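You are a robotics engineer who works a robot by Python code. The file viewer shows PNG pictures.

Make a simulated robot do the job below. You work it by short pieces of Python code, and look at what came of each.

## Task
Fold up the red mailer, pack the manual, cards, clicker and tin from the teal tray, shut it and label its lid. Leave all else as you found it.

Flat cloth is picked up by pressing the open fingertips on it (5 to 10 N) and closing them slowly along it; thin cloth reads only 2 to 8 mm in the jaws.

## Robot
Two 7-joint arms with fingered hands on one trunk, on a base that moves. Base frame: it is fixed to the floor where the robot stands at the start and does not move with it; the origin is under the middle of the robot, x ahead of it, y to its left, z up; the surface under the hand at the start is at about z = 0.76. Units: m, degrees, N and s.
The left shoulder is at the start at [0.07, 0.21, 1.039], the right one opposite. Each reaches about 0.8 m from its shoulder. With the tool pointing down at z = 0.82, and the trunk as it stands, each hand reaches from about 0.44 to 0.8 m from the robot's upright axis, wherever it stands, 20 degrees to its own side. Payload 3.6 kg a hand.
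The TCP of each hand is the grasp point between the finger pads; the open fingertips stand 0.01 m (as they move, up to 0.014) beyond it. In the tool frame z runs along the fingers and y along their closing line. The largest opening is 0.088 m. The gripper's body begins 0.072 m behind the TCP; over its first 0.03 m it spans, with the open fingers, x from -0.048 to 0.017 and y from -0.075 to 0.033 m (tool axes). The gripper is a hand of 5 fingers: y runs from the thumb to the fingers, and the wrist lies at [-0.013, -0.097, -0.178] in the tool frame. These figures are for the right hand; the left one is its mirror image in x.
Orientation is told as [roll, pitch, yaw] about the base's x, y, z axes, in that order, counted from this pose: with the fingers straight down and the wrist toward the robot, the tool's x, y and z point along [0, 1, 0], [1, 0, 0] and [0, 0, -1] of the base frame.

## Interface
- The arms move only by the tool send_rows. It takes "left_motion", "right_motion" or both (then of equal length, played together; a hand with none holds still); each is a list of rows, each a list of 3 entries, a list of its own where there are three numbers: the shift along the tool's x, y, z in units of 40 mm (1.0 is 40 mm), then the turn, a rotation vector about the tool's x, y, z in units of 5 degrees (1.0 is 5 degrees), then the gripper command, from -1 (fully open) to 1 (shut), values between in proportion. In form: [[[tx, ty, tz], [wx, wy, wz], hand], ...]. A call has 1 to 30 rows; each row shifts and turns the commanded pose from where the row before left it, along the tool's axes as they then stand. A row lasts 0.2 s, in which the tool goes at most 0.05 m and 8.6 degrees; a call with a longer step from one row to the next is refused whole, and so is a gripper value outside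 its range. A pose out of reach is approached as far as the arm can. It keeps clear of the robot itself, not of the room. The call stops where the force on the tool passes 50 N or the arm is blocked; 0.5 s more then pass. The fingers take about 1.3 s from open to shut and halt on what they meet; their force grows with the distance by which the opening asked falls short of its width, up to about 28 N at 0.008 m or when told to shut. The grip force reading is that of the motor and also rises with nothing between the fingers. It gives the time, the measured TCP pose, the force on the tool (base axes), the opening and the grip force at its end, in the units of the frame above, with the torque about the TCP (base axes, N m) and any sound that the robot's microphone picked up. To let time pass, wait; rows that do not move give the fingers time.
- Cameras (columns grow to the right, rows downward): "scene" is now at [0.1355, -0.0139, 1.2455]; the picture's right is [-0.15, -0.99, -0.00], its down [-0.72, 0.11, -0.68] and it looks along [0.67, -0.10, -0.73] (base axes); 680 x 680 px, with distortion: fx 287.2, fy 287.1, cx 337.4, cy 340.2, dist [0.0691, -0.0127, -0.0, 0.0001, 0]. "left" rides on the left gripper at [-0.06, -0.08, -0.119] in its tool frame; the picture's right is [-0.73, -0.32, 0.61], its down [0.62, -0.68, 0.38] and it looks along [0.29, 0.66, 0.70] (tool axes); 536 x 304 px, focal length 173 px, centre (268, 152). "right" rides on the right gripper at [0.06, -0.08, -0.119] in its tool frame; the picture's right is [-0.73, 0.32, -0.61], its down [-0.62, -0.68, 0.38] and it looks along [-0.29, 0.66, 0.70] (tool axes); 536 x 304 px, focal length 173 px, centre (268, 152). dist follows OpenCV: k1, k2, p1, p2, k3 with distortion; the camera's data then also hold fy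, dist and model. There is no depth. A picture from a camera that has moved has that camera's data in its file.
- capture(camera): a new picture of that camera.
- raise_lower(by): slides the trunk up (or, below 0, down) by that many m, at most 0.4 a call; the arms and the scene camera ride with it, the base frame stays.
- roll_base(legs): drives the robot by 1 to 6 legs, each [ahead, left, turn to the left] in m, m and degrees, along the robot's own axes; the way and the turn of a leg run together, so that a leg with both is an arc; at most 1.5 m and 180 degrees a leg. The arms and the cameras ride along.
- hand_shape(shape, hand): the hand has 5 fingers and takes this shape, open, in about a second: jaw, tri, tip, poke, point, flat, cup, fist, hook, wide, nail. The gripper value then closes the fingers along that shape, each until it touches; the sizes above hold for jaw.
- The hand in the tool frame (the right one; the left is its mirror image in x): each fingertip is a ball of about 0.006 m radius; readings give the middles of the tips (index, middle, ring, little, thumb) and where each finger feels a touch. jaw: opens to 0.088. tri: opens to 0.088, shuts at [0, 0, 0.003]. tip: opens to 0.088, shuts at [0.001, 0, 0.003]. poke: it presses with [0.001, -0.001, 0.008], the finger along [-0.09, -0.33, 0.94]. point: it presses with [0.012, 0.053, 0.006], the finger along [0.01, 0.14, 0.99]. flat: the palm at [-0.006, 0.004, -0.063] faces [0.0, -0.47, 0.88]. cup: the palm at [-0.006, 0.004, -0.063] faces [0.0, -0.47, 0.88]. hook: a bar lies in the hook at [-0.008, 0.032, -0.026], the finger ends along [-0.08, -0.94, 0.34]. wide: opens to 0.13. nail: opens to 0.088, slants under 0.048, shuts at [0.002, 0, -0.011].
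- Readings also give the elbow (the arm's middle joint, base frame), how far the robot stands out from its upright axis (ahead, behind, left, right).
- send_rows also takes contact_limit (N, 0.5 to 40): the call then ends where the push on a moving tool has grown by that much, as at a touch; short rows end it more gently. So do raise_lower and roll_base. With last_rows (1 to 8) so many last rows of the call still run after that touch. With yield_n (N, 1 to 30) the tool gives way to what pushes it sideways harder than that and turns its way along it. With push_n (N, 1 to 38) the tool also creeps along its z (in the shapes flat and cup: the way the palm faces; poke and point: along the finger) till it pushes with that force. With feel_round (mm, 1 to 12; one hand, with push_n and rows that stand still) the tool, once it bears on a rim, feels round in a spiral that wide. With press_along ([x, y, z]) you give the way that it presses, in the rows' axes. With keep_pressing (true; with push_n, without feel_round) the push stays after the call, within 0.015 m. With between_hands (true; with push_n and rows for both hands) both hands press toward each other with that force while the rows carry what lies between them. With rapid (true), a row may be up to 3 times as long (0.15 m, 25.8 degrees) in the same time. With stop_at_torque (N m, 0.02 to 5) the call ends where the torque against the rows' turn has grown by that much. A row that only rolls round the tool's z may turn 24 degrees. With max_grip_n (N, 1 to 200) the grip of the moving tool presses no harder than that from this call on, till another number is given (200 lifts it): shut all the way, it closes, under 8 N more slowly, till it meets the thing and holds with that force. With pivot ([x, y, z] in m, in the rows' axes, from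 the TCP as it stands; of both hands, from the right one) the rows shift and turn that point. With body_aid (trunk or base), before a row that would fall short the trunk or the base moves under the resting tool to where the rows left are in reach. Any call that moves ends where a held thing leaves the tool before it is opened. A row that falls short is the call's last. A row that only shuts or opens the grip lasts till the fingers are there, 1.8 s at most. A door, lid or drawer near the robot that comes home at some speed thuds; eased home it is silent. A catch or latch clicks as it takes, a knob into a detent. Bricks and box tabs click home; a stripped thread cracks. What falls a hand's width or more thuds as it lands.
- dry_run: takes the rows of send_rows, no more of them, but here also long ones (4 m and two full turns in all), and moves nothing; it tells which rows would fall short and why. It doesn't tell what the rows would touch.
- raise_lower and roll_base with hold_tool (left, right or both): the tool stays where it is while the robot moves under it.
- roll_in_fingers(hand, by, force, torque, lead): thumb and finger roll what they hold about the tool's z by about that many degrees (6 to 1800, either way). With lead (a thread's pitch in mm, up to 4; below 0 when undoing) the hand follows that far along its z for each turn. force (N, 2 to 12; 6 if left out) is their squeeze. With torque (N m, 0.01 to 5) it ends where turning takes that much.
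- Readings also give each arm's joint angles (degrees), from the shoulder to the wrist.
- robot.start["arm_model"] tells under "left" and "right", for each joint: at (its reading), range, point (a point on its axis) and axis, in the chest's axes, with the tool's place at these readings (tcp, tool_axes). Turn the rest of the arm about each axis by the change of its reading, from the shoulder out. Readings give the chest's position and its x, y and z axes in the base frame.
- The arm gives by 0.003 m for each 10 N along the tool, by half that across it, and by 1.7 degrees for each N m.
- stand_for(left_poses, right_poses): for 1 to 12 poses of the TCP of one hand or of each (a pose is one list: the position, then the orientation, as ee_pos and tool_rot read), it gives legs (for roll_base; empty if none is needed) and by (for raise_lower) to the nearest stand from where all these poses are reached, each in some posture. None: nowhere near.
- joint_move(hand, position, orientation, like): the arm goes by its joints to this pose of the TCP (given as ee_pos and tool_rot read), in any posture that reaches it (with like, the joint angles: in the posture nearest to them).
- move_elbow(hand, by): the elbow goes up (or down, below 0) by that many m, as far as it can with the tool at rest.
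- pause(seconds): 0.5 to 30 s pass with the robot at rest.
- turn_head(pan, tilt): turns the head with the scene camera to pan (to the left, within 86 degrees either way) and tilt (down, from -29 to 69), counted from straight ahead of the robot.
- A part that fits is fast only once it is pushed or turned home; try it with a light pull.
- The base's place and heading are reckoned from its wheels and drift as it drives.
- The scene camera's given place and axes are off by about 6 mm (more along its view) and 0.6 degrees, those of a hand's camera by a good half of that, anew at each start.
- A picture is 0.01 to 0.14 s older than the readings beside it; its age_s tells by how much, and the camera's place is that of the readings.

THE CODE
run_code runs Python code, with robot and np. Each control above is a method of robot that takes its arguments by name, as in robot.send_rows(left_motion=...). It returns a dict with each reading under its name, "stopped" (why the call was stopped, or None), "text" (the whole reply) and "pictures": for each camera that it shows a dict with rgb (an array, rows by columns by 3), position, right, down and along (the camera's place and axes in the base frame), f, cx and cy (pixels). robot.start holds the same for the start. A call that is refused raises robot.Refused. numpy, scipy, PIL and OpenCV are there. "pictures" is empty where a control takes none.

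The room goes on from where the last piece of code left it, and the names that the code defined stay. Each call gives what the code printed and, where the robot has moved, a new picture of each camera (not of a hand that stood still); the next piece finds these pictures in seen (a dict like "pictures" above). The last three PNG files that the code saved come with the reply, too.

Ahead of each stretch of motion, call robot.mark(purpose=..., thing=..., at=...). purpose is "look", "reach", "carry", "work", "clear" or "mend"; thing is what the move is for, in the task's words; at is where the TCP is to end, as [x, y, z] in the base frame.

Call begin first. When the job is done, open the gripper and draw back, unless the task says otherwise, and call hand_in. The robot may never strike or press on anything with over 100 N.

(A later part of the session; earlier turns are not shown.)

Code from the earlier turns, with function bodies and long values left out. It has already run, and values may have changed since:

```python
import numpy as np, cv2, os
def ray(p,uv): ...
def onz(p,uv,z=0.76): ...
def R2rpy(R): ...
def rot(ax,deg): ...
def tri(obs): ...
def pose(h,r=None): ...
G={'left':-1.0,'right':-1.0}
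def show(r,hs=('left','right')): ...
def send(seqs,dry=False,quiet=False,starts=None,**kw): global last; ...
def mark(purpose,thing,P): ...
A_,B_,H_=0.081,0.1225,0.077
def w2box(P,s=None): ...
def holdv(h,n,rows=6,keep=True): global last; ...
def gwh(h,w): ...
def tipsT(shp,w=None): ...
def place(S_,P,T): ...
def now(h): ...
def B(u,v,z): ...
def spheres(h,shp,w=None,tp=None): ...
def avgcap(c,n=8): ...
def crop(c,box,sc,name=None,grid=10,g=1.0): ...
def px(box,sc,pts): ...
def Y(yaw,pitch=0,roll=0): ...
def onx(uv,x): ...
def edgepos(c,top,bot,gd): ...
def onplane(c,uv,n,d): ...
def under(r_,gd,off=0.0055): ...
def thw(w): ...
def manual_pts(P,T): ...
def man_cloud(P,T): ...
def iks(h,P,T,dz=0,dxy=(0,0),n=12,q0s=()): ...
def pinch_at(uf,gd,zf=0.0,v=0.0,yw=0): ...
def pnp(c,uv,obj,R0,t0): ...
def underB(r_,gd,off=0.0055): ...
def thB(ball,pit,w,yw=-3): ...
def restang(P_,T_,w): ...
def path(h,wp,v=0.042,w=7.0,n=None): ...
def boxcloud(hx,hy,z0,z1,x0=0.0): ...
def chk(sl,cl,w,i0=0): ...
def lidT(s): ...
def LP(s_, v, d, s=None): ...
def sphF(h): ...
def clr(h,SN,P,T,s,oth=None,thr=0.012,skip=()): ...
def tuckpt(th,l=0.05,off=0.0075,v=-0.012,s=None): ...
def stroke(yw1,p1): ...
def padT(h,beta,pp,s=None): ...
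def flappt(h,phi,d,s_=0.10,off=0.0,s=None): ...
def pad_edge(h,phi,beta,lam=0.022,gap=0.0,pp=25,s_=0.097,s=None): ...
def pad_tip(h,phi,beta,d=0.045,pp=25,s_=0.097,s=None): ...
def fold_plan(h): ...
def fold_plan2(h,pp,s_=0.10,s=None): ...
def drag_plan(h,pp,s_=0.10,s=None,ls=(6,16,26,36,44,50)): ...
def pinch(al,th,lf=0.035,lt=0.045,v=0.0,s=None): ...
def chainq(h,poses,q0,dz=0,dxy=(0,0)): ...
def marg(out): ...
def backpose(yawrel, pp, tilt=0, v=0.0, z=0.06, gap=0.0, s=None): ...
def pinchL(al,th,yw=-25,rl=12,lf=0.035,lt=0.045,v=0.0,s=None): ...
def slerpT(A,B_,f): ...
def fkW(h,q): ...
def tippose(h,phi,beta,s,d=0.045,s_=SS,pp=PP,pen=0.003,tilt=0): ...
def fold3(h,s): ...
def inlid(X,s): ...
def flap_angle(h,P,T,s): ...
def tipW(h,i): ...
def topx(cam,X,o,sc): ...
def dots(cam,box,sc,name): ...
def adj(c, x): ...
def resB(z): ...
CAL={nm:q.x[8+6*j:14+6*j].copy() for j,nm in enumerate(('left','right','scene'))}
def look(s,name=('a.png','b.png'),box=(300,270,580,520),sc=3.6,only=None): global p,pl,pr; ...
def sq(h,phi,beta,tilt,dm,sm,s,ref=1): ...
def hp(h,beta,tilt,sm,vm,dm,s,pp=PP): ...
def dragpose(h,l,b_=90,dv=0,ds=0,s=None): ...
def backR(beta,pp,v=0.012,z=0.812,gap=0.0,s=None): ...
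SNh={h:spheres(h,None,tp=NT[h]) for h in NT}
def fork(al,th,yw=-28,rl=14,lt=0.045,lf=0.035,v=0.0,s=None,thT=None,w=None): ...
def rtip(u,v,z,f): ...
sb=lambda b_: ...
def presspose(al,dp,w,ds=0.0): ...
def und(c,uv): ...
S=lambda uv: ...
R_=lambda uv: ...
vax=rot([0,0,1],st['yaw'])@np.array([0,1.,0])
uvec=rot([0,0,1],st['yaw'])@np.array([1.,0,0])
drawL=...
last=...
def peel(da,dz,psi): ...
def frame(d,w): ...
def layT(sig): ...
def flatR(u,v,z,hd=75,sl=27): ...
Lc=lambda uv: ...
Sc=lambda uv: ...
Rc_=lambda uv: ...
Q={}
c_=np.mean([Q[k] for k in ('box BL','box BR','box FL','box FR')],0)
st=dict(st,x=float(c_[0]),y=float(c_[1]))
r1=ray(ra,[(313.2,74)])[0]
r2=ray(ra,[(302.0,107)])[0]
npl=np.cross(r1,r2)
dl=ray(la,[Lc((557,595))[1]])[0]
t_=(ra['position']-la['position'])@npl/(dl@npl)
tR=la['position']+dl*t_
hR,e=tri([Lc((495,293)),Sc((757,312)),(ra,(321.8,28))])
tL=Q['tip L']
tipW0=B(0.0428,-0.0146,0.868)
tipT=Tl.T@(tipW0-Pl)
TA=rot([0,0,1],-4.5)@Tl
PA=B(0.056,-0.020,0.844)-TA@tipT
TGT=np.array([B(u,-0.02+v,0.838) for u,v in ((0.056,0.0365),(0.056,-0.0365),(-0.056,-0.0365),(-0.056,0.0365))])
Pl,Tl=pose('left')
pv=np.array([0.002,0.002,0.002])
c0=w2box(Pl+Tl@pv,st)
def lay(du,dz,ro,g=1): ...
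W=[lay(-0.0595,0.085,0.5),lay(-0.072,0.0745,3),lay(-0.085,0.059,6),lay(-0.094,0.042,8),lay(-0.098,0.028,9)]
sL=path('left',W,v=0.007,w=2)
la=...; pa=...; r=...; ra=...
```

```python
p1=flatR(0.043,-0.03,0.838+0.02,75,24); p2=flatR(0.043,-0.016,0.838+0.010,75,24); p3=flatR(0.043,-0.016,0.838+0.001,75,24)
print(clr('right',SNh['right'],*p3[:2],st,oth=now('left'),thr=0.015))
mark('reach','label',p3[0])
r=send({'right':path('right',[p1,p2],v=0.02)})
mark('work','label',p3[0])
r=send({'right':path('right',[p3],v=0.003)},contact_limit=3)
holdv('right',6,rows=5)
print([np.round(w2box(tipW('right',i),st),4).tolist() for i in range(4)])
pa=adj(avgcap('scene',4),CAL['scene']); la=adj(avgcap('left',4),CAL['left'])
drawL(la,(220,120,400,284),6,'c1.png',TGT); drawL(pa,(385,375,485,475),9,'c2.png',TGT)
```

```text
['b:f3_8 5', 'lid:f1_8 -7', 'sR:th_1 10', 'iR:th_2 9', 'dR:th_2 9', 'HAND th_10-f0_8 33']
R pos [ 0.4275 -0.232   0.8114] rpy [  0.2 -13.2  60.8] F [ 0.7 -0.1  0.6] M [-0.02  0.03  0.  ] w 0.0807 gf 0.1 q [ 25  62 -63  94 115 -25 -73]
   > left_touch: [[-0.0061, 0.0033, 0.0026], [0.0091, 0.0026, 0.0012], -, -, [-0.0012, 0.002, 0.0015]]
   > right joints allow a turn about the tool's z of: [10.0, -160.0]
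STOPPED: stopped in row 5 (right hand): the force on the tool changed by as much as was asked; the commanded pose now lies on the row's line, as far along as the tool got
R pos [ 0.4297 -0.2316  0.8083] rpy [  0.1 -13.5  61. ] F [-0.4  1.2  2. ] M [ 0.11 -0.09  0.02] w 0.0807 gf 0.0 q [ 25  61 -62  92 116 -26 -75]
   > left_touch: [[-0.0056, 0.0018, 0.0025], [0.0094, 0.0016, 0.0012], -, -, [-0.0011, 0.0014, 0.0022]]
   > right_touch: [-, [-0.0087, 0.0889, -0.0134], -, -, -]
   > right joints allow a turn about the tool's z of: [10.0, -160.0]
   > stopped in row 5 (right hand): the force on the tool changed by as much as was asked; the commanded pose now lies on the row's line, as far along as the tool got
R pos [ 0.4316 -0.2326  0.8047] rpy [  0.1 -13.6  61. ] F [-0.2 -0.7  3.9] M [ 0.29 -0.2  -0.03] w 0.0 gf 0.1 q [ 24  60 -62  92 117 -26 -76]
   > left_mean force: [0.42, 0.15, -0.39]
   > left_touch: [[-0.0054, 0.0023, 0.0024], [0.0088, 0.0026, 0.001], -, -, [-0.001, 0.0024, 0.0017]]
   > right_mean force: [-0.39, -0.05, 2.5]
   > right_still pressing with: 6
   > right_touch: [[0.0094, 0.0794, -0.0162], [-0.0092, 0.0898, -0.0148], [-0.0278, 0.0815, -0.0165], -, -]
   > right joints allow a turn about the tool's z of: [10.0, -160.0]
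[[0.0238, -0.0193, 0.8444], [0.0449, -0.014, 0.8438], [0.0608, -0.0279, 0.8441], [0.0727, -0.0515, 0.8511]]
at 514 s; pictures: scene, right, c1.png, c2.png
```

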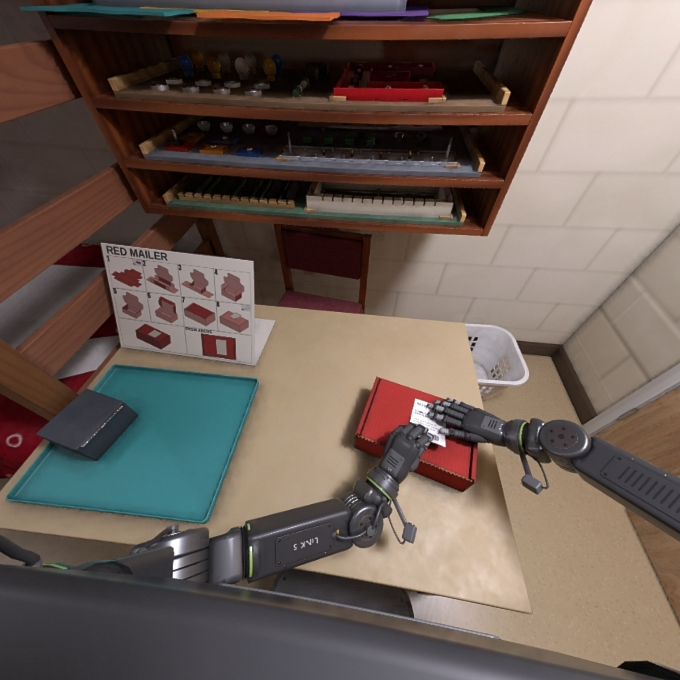

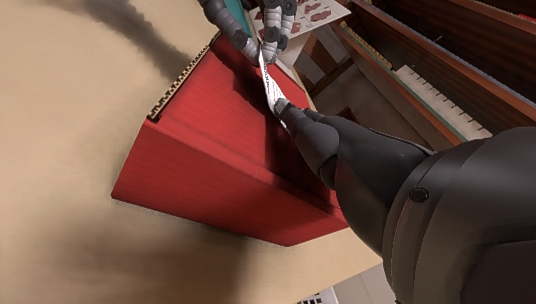

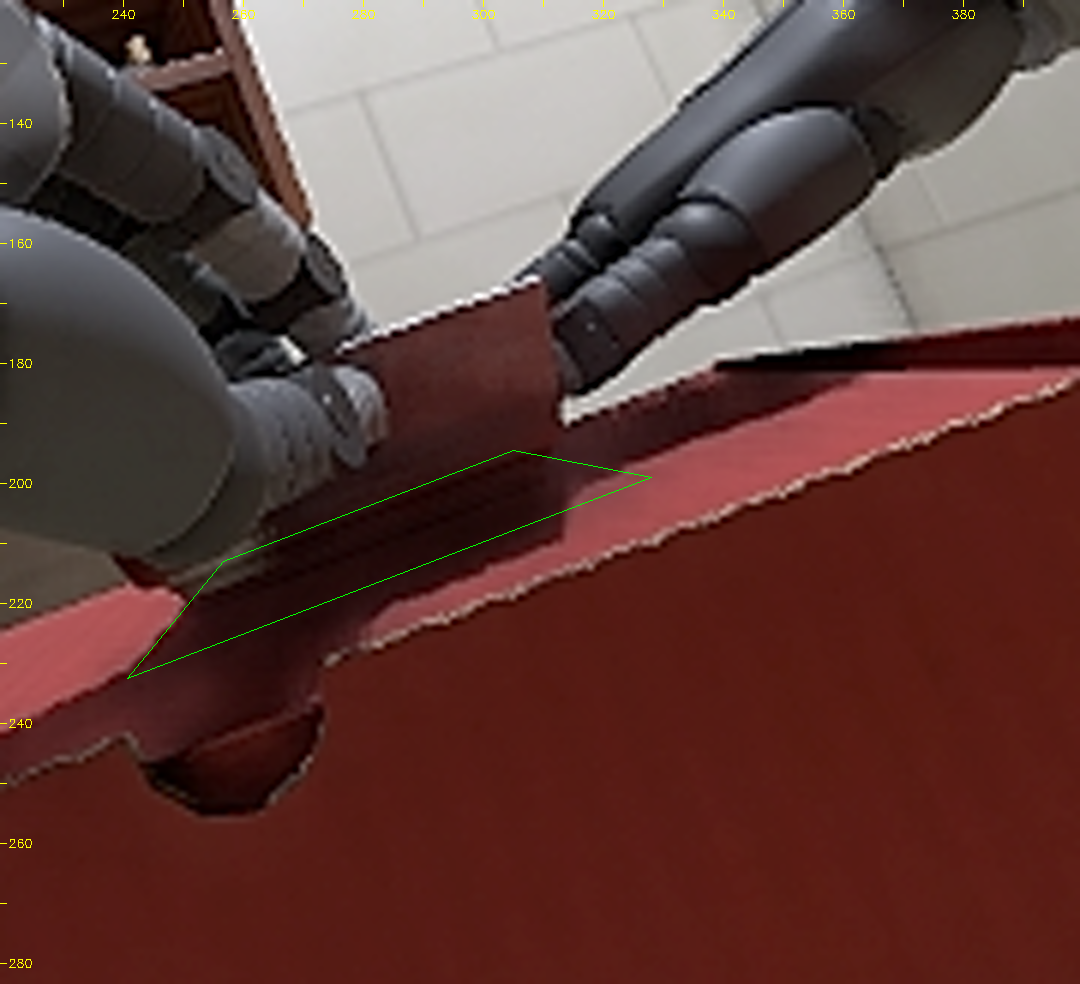

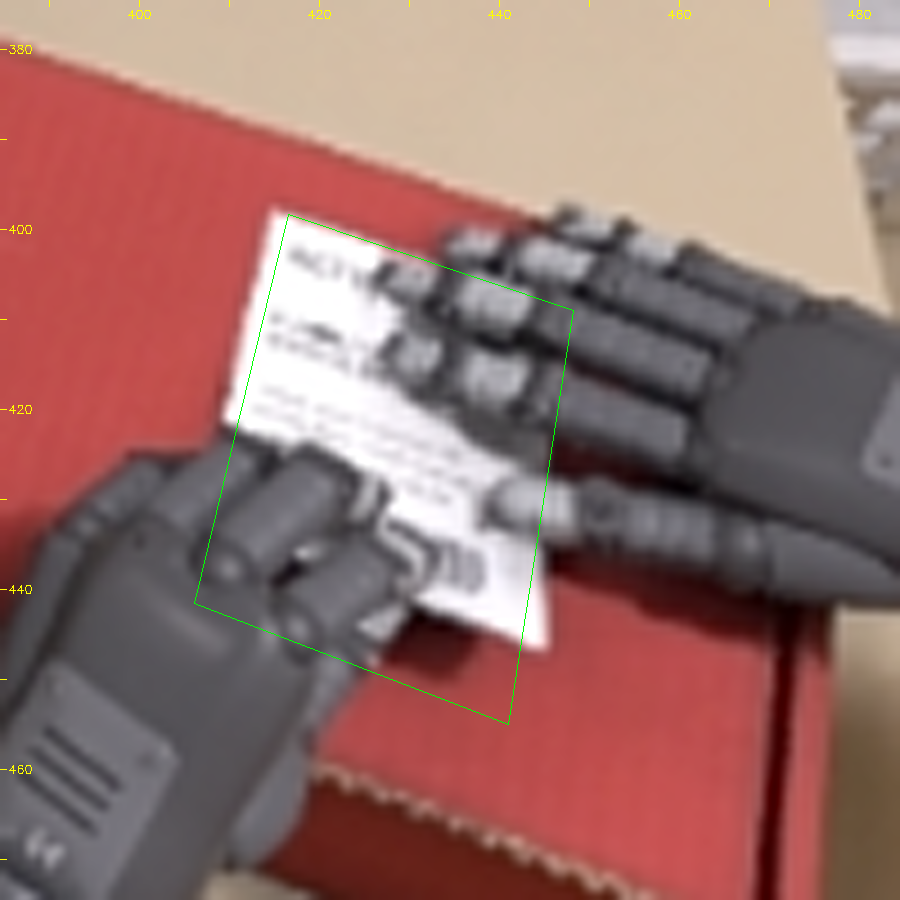

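```python
Pl,Tl=pose('left'); g3=gwh('left',0.028)
TS=Y(st['yaw']-25,-42); tp=tipsT('jaw',0.028)*[-1,1,1]; k=int(np.argmax((tp@TS.T)@uvec)); PS=B(-A_-0.0013-0.0058-0.0015,0.018,0.816)-TS@tp[k]
W=[(Pl+Tl[:,1]*0.012,Tl,g3),(Pl+Tl[:,1]*0.012-uvec*0.03+[0,0,0.002],slerpT(Tl,TS,0.15),g3),(Pl-uvec*0.068+vax*0.012-[0,0,0.008],slerpT(Tl,TS,0.65),g3),(PS-uvec*0.008,TS,g3),(PS,TS,g3)]
sL=path('left',W,v=0.012,w=5); print(k,len(sL),np.round(PS,3))
for P,T,g in sL: print(np.round(P,3),clr('left',spheres('left','jaw',0.088*(1-g)/2),P,T,st,oth=now('right'),thr=0.012))
Pr,Tr=pose('right'); SR_=spheres('right',None,tp=last['right_fingertips']); S_,N=spheres('left','jaw',0.028)
print(clr('right',SR_,Pr-uvec*0.095-[0,0,0.003],Tr,st,oth=(place(S_,PS,TS),N),thr=0.008))
r=send({'left':sL},dry=True)
```

```text
3 16 [ 0.328 -0.121  0.794]
[ 0.395 -0.147  0.869] ['f:th_6 9', 'lid:th_7 8', 'tuck:th_6 8', 'HAND f0_8-th_10 32']
[ 0.397 -0.147  0.874] ['f:th_6 10', 'lid:th_7 9', 'tuck:th_6 9', 'HAND th_10-th_10 35']
[ 0.394 -0.147  0.876] ['f:th_7 11', 'lid:th_8 9', 'tuck:th_7 9']
[ 0.38  -0.143  0.877] ['f:th_8 11', 'lid:th_9 11', 'tuck:th_9 11']
[ 0.367 -0.14   0.877] []
[ 0.355 -0.134  0.875] []
[ 0.344 -0.127  0.871] []
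[ 0.334 -0.121  0.864] []
[ 0.329 -0.118  0.857] []
[ 0.326 -0.118  0.847] []
[ 0.324 -0.118  0.833] ['f:f2_8 10']
[ 0.322 -0.118  0.817] ['f:f2_8 9']
[ 0.321 -0.119  0.803] ['f:f2_6 9']
[ 0.32  -0.119  0.795] ['f:f2_5 9']
[ 0.323 -0.12   0.794] ['f:f2_5 6', 'lid:f2_5 10', 'tuck:f2_5 10']
[ 0.328 -0.121  0.794] ['f:f2_5 1', 'lid:f2_5 5', 'tuck:f2_5 5']
['f:f0_8 3', 'lid:f1_8 -5', 'tuck:f0_8 -1', 'HAND f0_8-f1_4 13']
every row is in reach
left fingertips at the last pose, as now bent (base frame): [[0.381, -0.348, 0.796], [0.387, -0.336, 0.798], [0.394, -0.323, 0.8], [0.394, -0.308, 0.805], [0.377, -0.341, 0.792]]
at 514 s; pictures: scene
```

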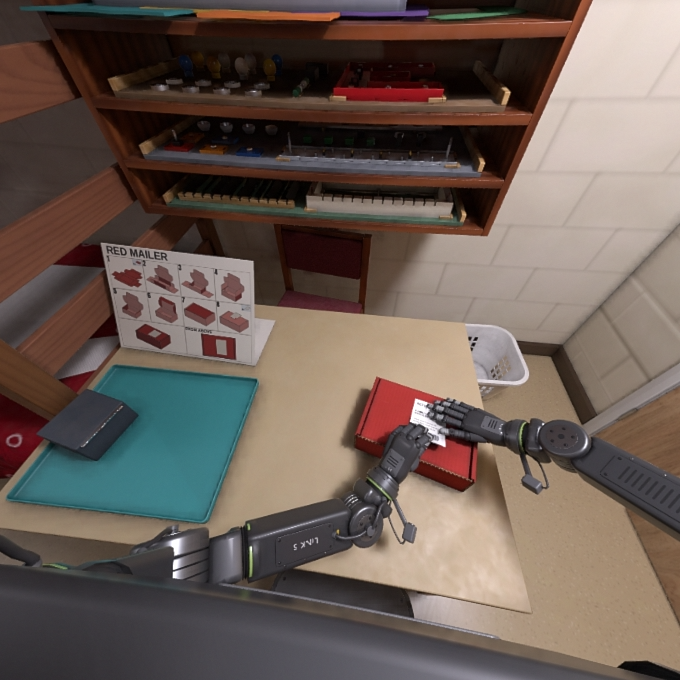

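```python
PS=PS+vax*0.014+[0,0,0.003]; W[-2]=(PS-uvec*0.008,TS,g3); W[-1]=(PS,TS,g3)
sL=path('left',W,v=0.012,w=5)
mark('clear','label',PS)
r=send({'left':sL})
pa=adj(avgcap('scene',4),CAL['scene']); ra=adj(avgcap('right',4),CAL['right'])
drawL(ra,(190,20,330,160),7,'c1.png',TGT); drawL(pa,(385,375,485,475),9,'c2.png',TGT)
```

```text
STOPPED: stopped in row 16 (left hand): the force on the tool passed its limit at 51 N (the readings are from after the stop); the commanded pose is now the measured one
L pos [ 0.3239 -0.1095  0.8251] rpy [  0.8 -47.  -40. ] F [ 4.5 -4.5 17.5] M [-0.19 -0.33 -0.06] w 0.0421 gf 0.0 q [  -8   16  -59   96 -103  -21  107]
   > left_touch: [[-0.0059, 0.0253, 0.0052], [0.0083, 0.0275, 0.0089], [0.0261, 0.0232, 0.0048], -, -]
   > right_touch: [-, [-0.009, 0.0881, -0.0118], [-0.0265, 0.0809, -0.0154], -, -]
   > left joints allow a turn about the tool's z of: [220.0, -60.0]
   > stops so far: 1, the hardest at 51 N
   > stopped in row 16 (left hand): the force on the tool passed its limit at 51 N (the readings are from after the stop); the commanded pose is now the measured one
at 517 s; hardest force stop 51 N; pictures: scene, right, left, c1.png, c2.png
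```

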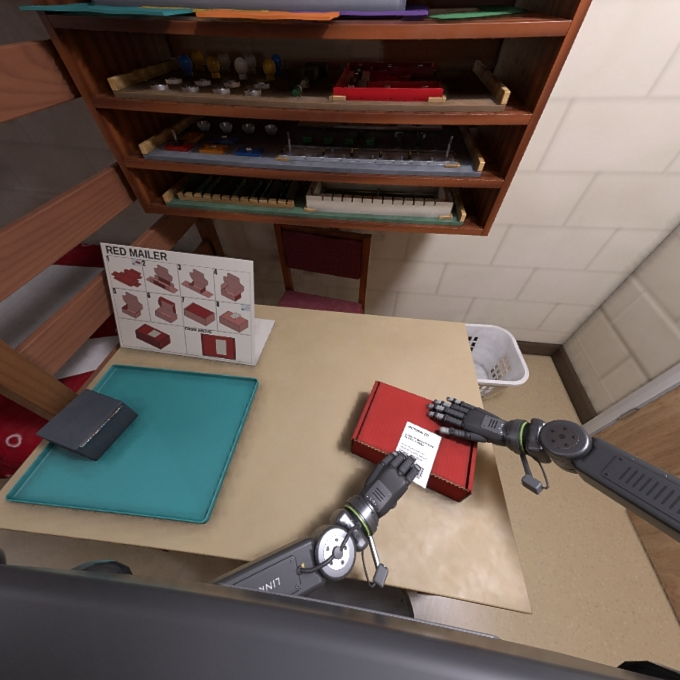

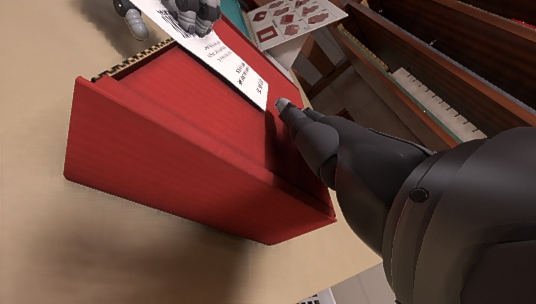

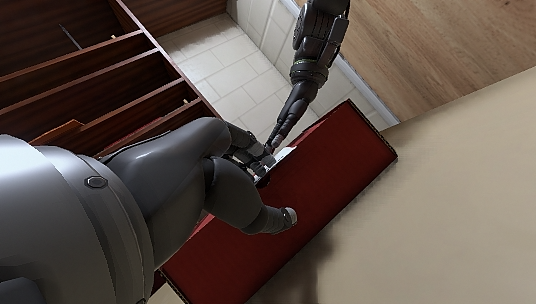

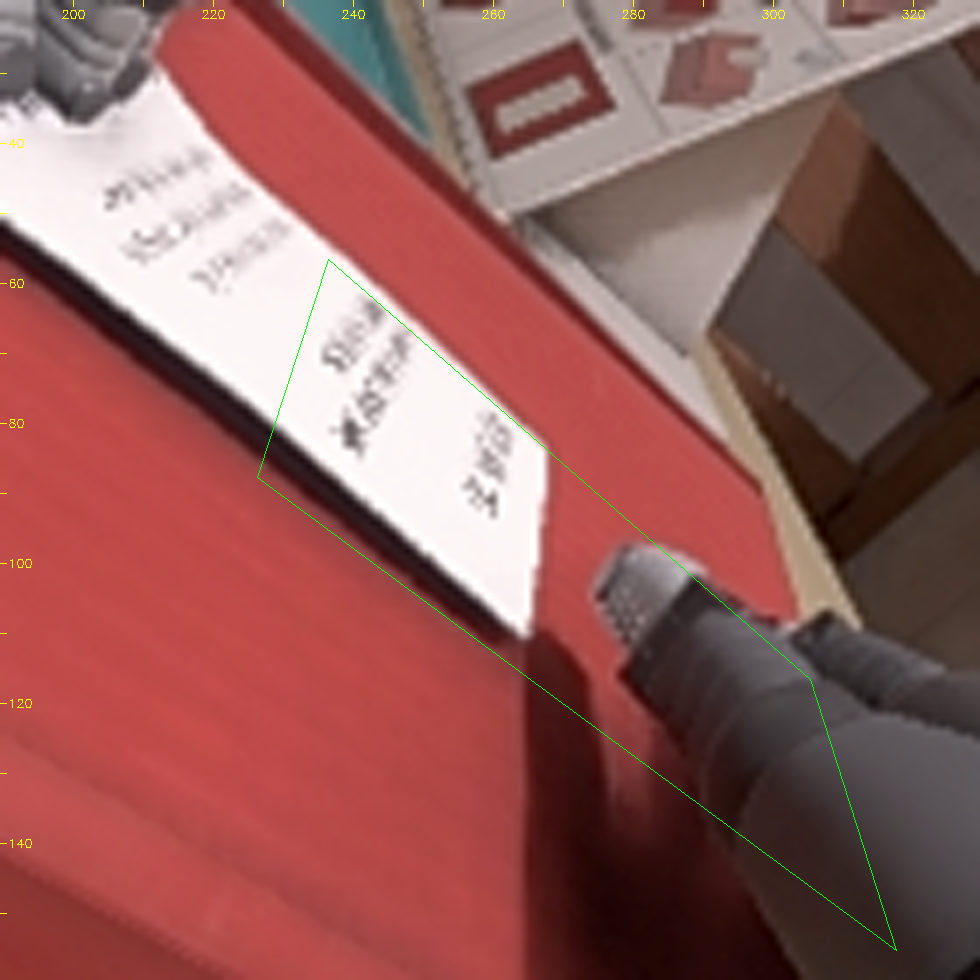

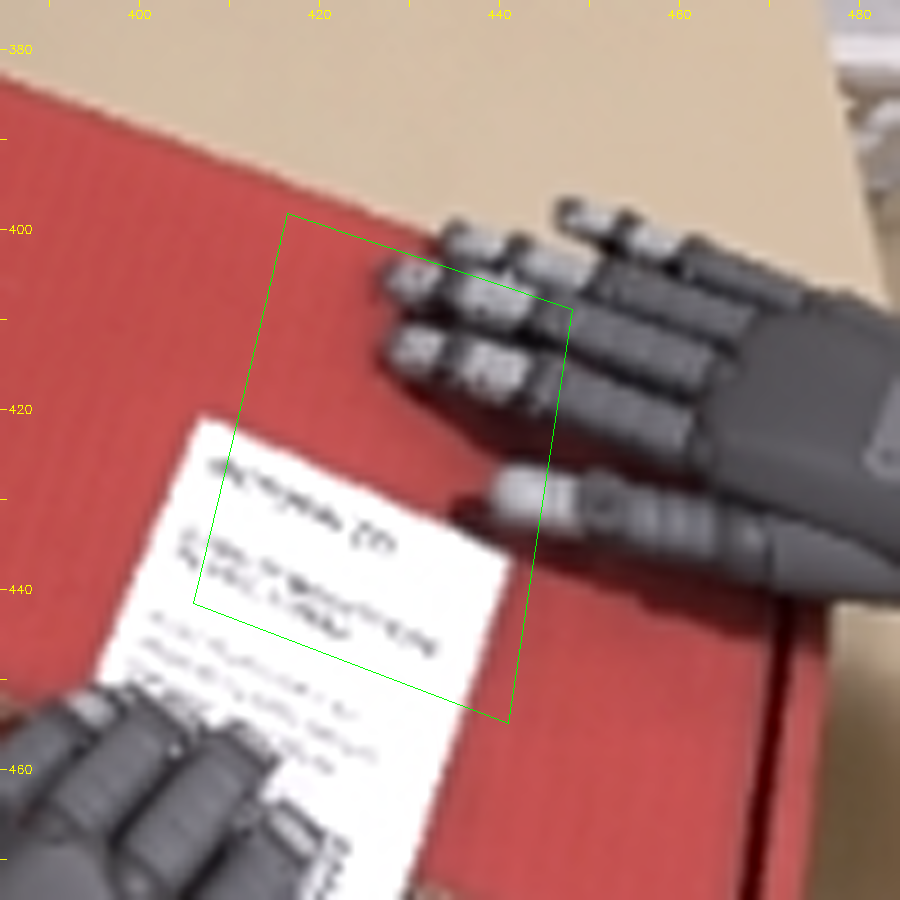

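```python
la=adj(avgcap('left',4),CAL['left'])
crop(la,(200,90,410,290),5,'c1.png',g=0.65); crop(pa,(340,370,490,520),6.8,'c2.png',g=0.8); crop(ra,(50,0,300,150),4.4,'c3.png',g=0.8)
print(last['text'])
```

```text
t: 517.5
left_ee_pos: [0.3724, -0.3291, 0.8251]
left_tool_rot: [0.8, -47.0, -32.5]
left_force: [5.1, -3.9, 17.5]
left_torque: [-0.15, -0.35, -0.06]
left_width: 0.0421
left_grasp_force: 0.0
left_shape: jaw
left_fingertips: [[-0.0047, 0.0265, 0.003], [0.0099, 0.0267, 0.0039], [0.0245, 0.0241, 0.0004], [0.0352, 0.0305, -0.0101], [-0.0007, -0.0285, 0.0029]]
left_touch: [[-0.0059, 0.0253, 0.0052], [0.0083, 0.0275, 0.0089], [0.0261, 0.0232, 0.0048], -, -]
left_joint angles: [-8.3, 15.6, -58.6, 96.0, -103.3, -20.8, 106.8]
left_elbow: [0.041, 0.0057, 0.9619]
right_ee_pos: [0.4964, -0.437, 0.8072]
right_tool_rot: [-0.5, -14.4, 68.5]
right_force: [0.2, -0.9, 5.2]
right_torque: [0.37, -0.21, 0.04]
right_width: 0.0806
right_grasp_force: 0.1
right_shape: flat
right_fingertips: [[0.0096, 0.0802, -0.0195], [-0.0074, 0.0894, -0.0169], [-0.0265, 0.0824, -0.0184], [-0.0455, 0.0647, -0.0322], [0.0339, 0.048, -0.0399]]
right_touch: [-, [-0.009, 0.0881, -0.0118], [-0.0265, 0.0809, -0.0154], -, -]
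right_joint angles: [23.6, 60.2, -60.8, 91.7, 117.6, -25.6, -77.1]
right_elbow: [0.2451, -0.7049, 1.1113]
left joints allow a turn about the tool's z of: [220.0, -60.0]
trunk travel left (down, up): [-0.802, 0.138]
robot x, y, heading: [0.0373, -0.2629, 7.5]
stands out: [0.51, 0.267, 0.337, 0.537]
chest position: [0.0361, -0.2666, 1.2648]
chest axes: [[0.9913, 0.1316, -0.001], [-0.1316, 0.9913, 0.0015], [0.0012, -0.0014, 1.0]]
head pan, tilt: [7.9, 50.1]
stops so far: 1, the hardest at 51 N
stopped in row 16 (left hand): the force on the tool passed its limit at 51 N (the readings are from after the stop); the commanded pose is now the measured one
at 517 s; pictures: c1.png, c2.png, c3.png
```

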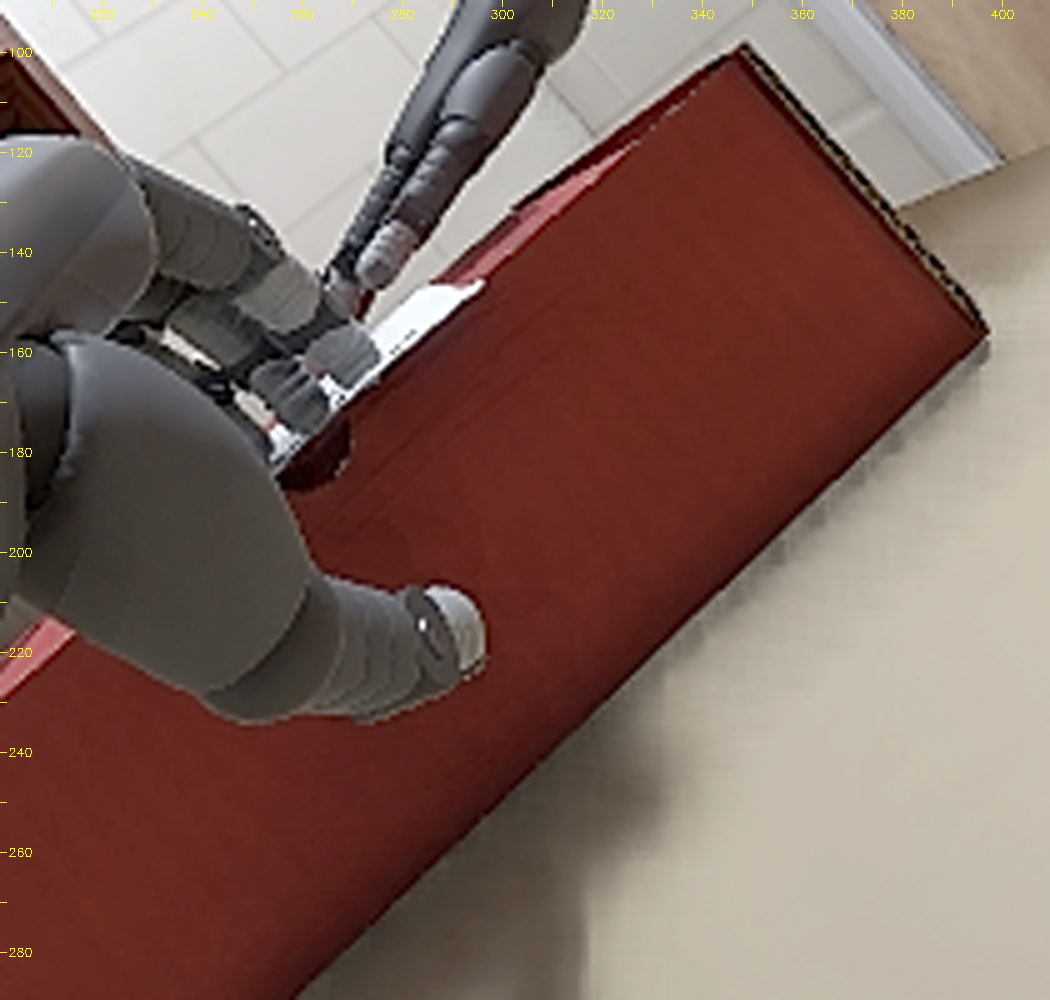

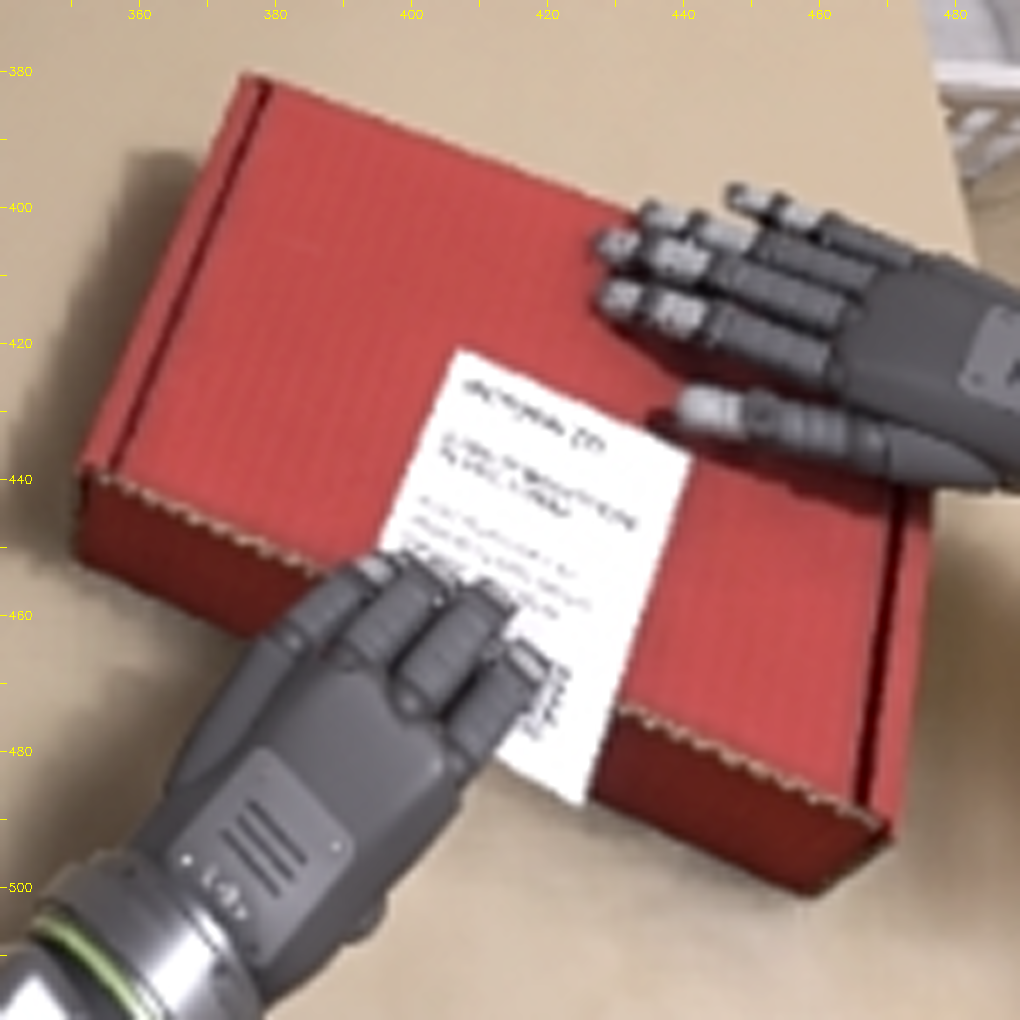

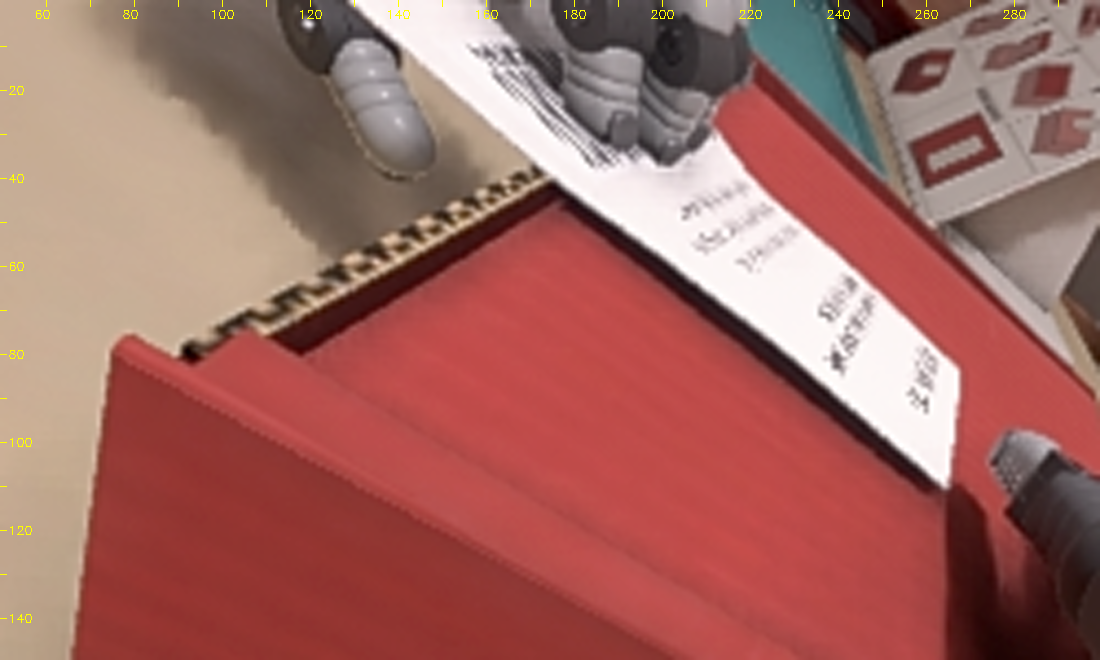

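```python
Lc=lambda uv:(la,px((200,90,0,0),5,[uv])[0]); Sc=lambda uv:(pa,px((340,370,0,0),6.8,[uv])[0]); Rc_=lambda uv:(ra,px((50,0,0,0),4.4,[uv])[0])
cs=[onz(pa,[Sc(uv)[1]],0.838)[0] for uv in ((243,74),(82,468),(893,832))]
FRt,e=tri([Sc((893,832)),Rc_((118,338)),Lc((745,47))]); print(np.round(cs,4),np.round(FRt,4),e)
yw=np.degrees(np.arctan2(*(cs[1]-cs[2])[[1,0]]))-90; ctr=(cs[0]+cs[2])/2; print(yw,np.degrees(np.arctan2(*(cs[0]-cs[1])[[1,0]])),ctr)
st=dict(st,x=float(ctr[0]),y=float(ctr[1]),yaw=float(yw)); vax=rot([0,0,1],st['yaw'])@np.array([0,1.,0]); uvec=rot([0,0,1],st['yaw'])@np.array([1.,0,0])
for k,o in (('far L',[Sc((457,348)),Rc_((960,369))]),('far R',[Sc((691,456)),Rc_((947,489))]),('near R',[Sc((585,807)),Lc((484,283))])):
    X,e=tri(o); Q[k]=X; print(k,np.round(w2box(X,st),4),e)
print(np.linalg.norm(Q['far L']-Q['far R']),np.linalg.norm(Q['far R']-Q['near R']),np.degrees(np.arctan2(*(Q['far R']-Q['near R'])[[1,0]])))
print('FR',np.round(w2box(FRt,st),4)); print([np.round(w2box(tipW('left',i),st),4).tolist() for i in range(5)]); print([np.round(w2box(tipW('right',i),st),4).tolist() for i in range(5)])
```

```text
[[ 0.5357 -0.0363  0.838 ]
 [ 0.3809  0.0083  0.838 ]
 [ 0.3107 -0.2278  0.838 ]] [ 0.31   -0.2274  0.8369] [0.0012, 0.0016, 0.0013]
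-16.55218915306932 -16.059462377754656 [ 0.4232 -0.132   0.838 ]
far L [0.0084 0.0237 0.836 ] [0.001, 0.001]
far R [ 0.002  -0.0528  0.8398] [0.0009, 0.0009]
near R [-0.1101 -0.0426  0.8372] [0.0023, 0.0023]
0.07692428265731498 0.11261285521377931 -21.740834577126872
FR [-0.0814 -0.1237  0.8369]
[[-0.0849, -0.0191, 0.8424], [-0.0785, -0.0059, 0.8421], [-0.0768, 0.0092, 0.8427], [-0.0757, 0.0203, 0.8546], [-0.1178, -0.0004, 0.8023]]
[[0.0439, -0.0205, 0.846], [0.0626, -0.0149, 0.8459], [0.0797, -0.026, 0.8457], [0.0937, -0.0502, 0.8549], [0.0122, -0.0506, 0.8575]]
at 517 s; pictures: none, as the robot has not moved
```

```python
AX2=rot([0,0,1],-21.7)@np.array([1.,0,0]); EM2=B(-0.107,-0.005,0.838)
TG2=Y(-21.7-18,-56); PG2=EM2+AX2*0.0145-TG2[:,2]*0.003
Pl,Tl=pose('left'); G['left']=gwh('left',0.04)
W=[(Pl+[0,0,0.009],Tl,gwh('left',0.036)),(PG2,TG2,gwh('left',0.022))]
sL=path('left',W,v=0.005,w=3)
for P,T,g in sL: print(np.round(P,3),clr('left',spheres('left','jaw',0.088*(1-g)/2),P,T,st,thr=0.008),np.round(w2box(P+T@tipsT('jaw',0.088*(1-g)/2)[4],st),3))
r=send({'left':sL},dry=True)
if 'every row' in r['text']:
    mark('mend','label',PG2)
    r=send({'left':sL})
    pa=adj(avgcap('scene',4),CAL['scene']); la=adj(avgcap('left',4),CAL['left']); ra=adj(avgcap('right',4),CAL['right'])
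    crop(la,(200,90,410,290),5,'c1.png',g=0.65); crop(pa,(340,370,490,520),6.8,'c2.png',g=0.8); crop(ra,(50,0,300,150),4.4,'c3.png',g=0.8)
    print([np.round(w2box(tipW('left',i),st),4).tolist() for i in range(5)])
```

```text
[ 0.324 -0.11   0.828] ['f:f0_8 0', 'lid:f1_8 0', 'tuck:f1_8 0'] [-0.116 -0.     0.807]
[ 0.324 -0.11   0.832] ['f:f0_8 4', 'lid:f1_8 4', 'tuck:f1_8 4'] [-0.115 -0.001  0.813]
[ 0.324 -0.11   0.835] ['f:f1_8 6', 'lid:f1_8 6', 'tuck:f1_8 6'] [-0.114 -0.001  0.816]
[ 0.325 -0.11   0.837] ['f:f0_8 8', 'lid:f1_8 8', 'tuck:f1_8 8'] [-0.111 -0.002  0.819]
[ 0.328 -0.11   0.839] [] [-0.107 -0.002  0.822]
[ 0.33 -0.11  0.84] ['f:f0_8 8', 'lid:f1_8 8', 'tuck:f1_8 8'] [-0.103 -0.002  0.824]
[ 0.331 -0.11   0.84 ] ['f:f0_8 7', 'lid:f1_8 7', 'tuck:f1_8 7'] [-0.102 -0.002  0.824]
every row is in reach
left fingertips at the last pose, as now bent (base frame): [[0.392, -0.341, 0.854], [0.4, -0.328, 0.853], [0.403, -0.314, 0.853], [0.405, -0.302, 0.864], [0.367, -0.32, 0.809]]
L pos [ 0.3301 -0.1076  0.8331] rpy [ -0.5 -54.8 -39.3] F [0.7 0.  0.6] M [ 0.04  0.02 -0.02] w 0.0209 gf 0.1 q [  -1   18  -68   91 -114  -32  124]
   > right_touch: [-, [-0.0091, 0.0879, -0.0137], -, -, -]
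   > left joints allow a turn about the tool's z of: [220.0, -80.0]
   > stops so far: 1, the hardest at 51 N
[[-0.0863, -0.0126, 0.845], [-0.0804, 0.0002, 0.8446], [-0.0772, 0.0139, 0.8475], [-0.0804, 0.0275, 0.8542], [-0.1042, -0.0, 0.8187]]
at 520 s; pictures: scene, right, left, c1.png, c2.png, c3.png
```

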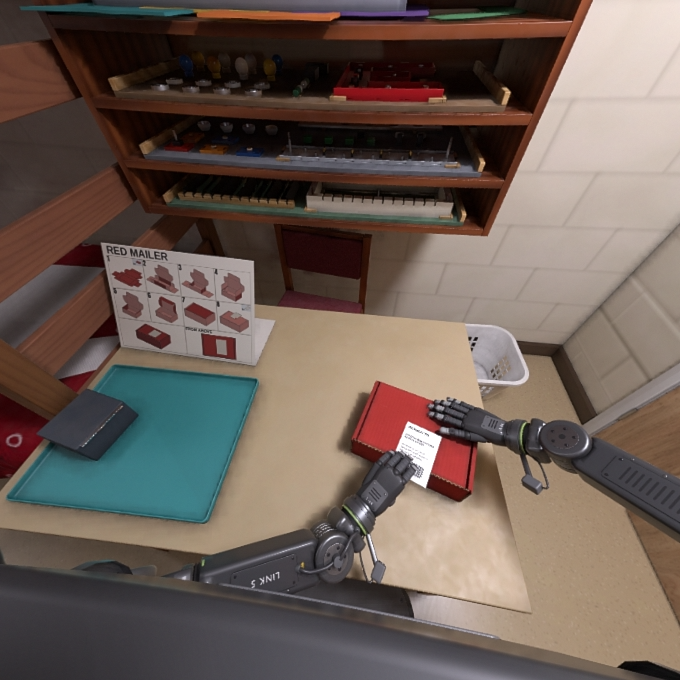

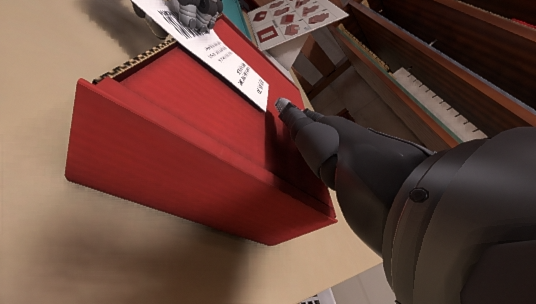

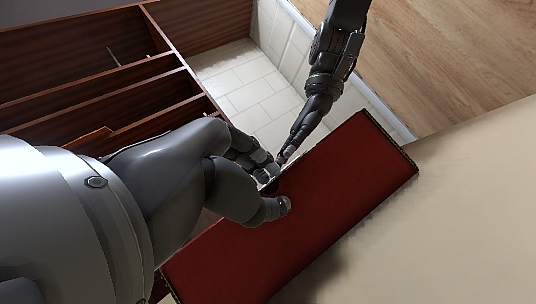

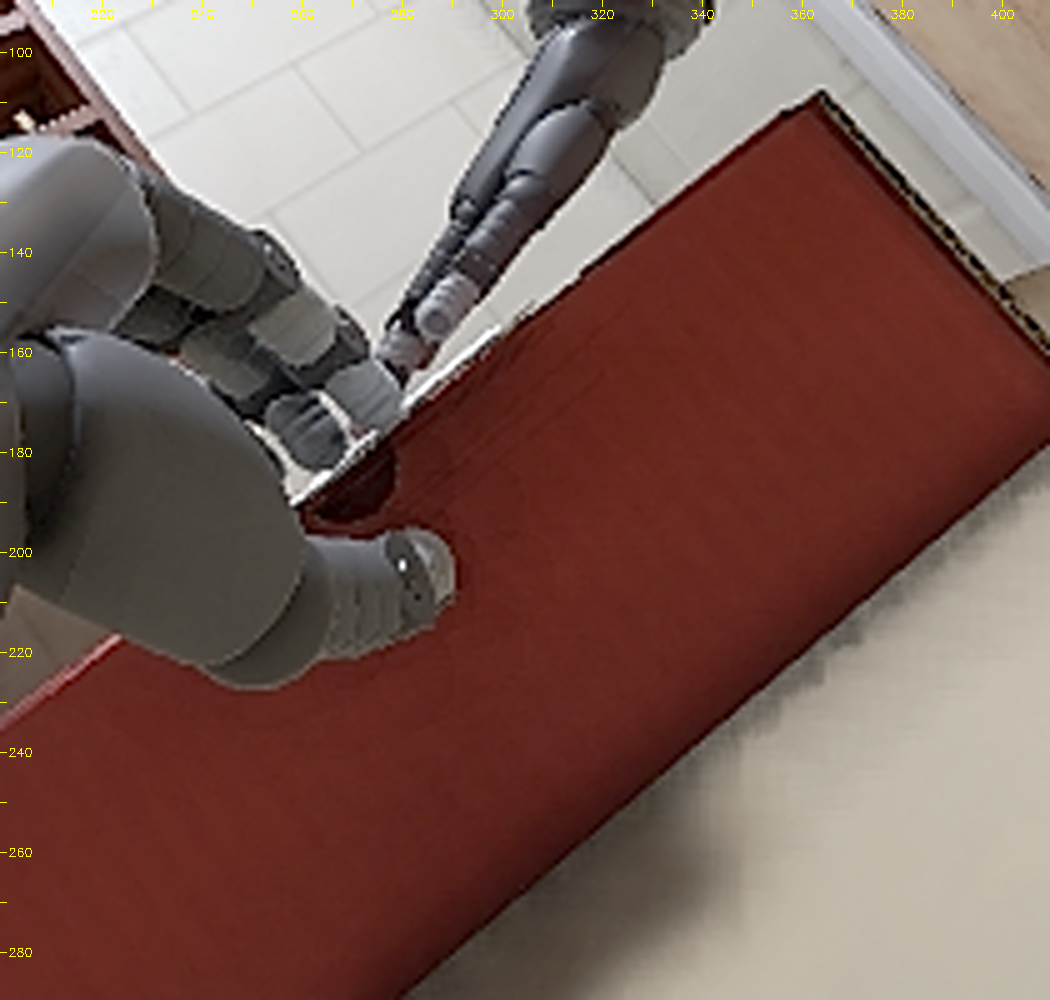

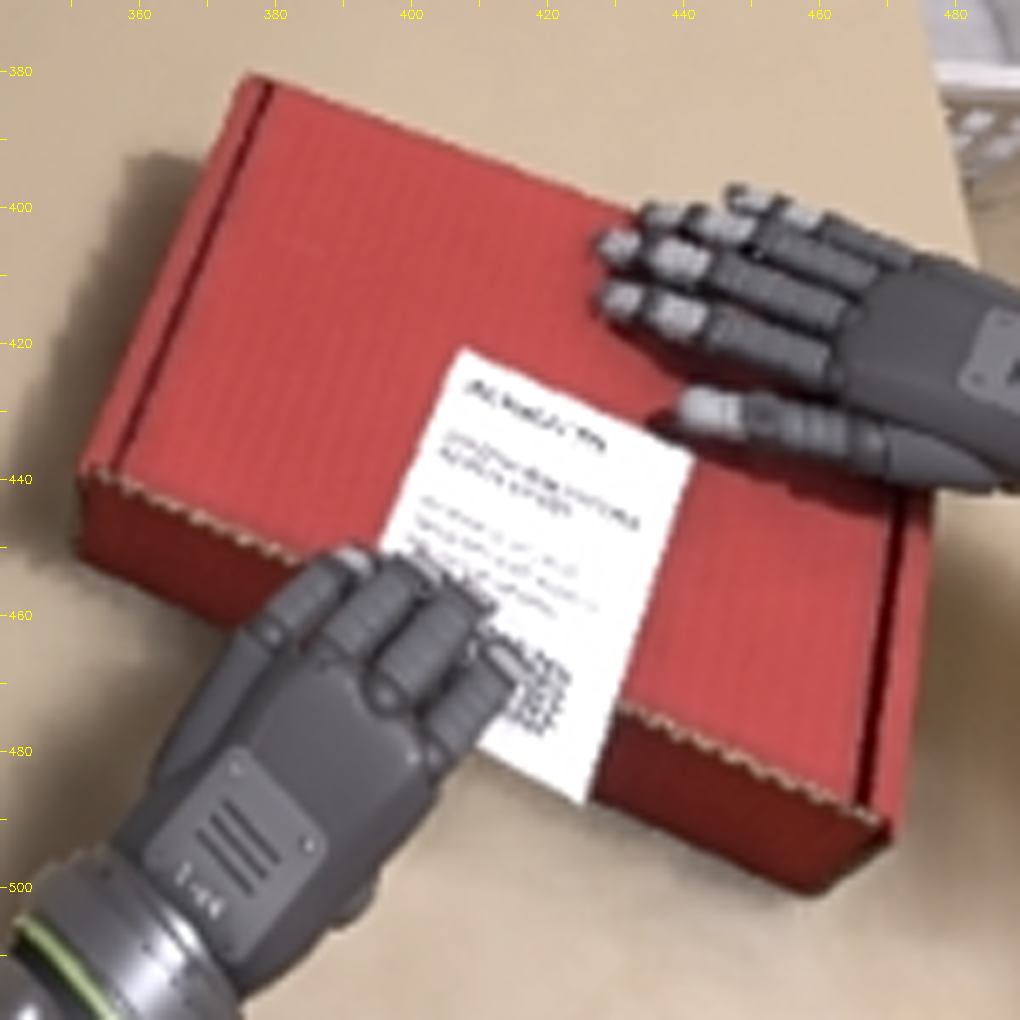

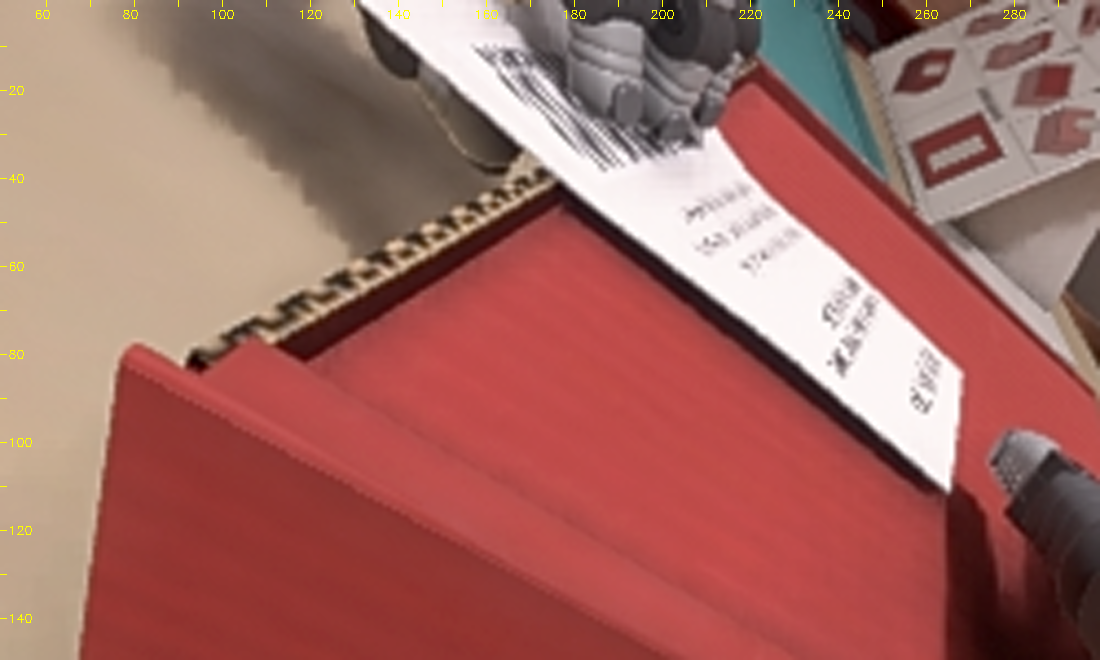

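```python
PG2=EM2+AX2*0.0150-TG2[:,2]*0.003+[0,0,-0.0005]
r=send({'left':path('left',[(PG2,TG2,G['left'])],v=0.005,n=2)})
last=robot.send_rows(left_motion=[[[0,0,0],[0,0,0],1]]*2,max_grip_n=8); G['left']=1; show(last,('left',))
print([np.round(w2box(tipW('left',i),st),4).tolist() for i in range(5)])
Pl,Tl=pose('left'); print([np.round(w2box(Pl+Tl@np.array(x),st),4).tolist() for x in last['left_touch'] if x])
la=adj(avgcap('left',4),CAL['left']); ra=adj(avgcap('right',4),CAL['right'])
crop(la,(200,90,410,290),5,'c1.png',g=0.65); crop(ra,(50,0,300,150),4.4,'c3.png',g=0.8)
```

```text
L pos [ 0.3311 -0.1112  0.84  ] rpy [ -0.1 -55.8 -39.5] F [-0.1 -0.1 -0.2] M [-0.01 -0.01  0.01] w 0.021 gf 0.1 q [   0   18  -68   92 -115  -33  125]
   > right_touch: [-, [-0.0092, 0.0882, -0.0117], -, -, -]
   > left joints allow a turn about the tool's z of: [220.0, -80.0]
   > stops so far: 1, the hardest at 51 N
L pos [ 0.3334 -0.1106  0.8422] rpy [ -0.2 -56.1 -39.5] F [1.  0.1 5.9] M [-0.03 -0.07  0.02] w 0.0013 gf 7.6 q [   0   18  -68   92 -115  -33  124]
   > left_mean force: [0.05, 0.02, 2.88]
   > left_touch: [[-0.0056, 0.0024, 0.006], [0.0078, 0.0023, 0.0056], [0.0234, -0.0012, 0.003], -, [0.0003, -0.0037, -0.0036]]
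   > right_mean force: [-0.07, -0.99, 3.94]
   > right_touch: [-, [-0.0092, 0.0884, -0.0132], -, -, -]
   > left joints allow a turn about the tool's z of: [220.0, -80.0]
   > stops so far: 1, the hardest at 51 N
[[-0.0885, -0.0132, 0.8452], [-0.0838, 0.001, 0.8446], [-0.0808, 0.0147, 0.844], [-0.0858, 0.0304, 0.8486], [-0.095, -0.0045, 0.8372]]
[[-0.0886, -0.0126, 0.8409], [-0.0837, -0.0002, 0.841], [-0.0814, 0.0158, 0.8395], [-0.0967, -0.0028, 0.8411]]
at 522 s; pictures: scene, left, c1.png, c3.png
```

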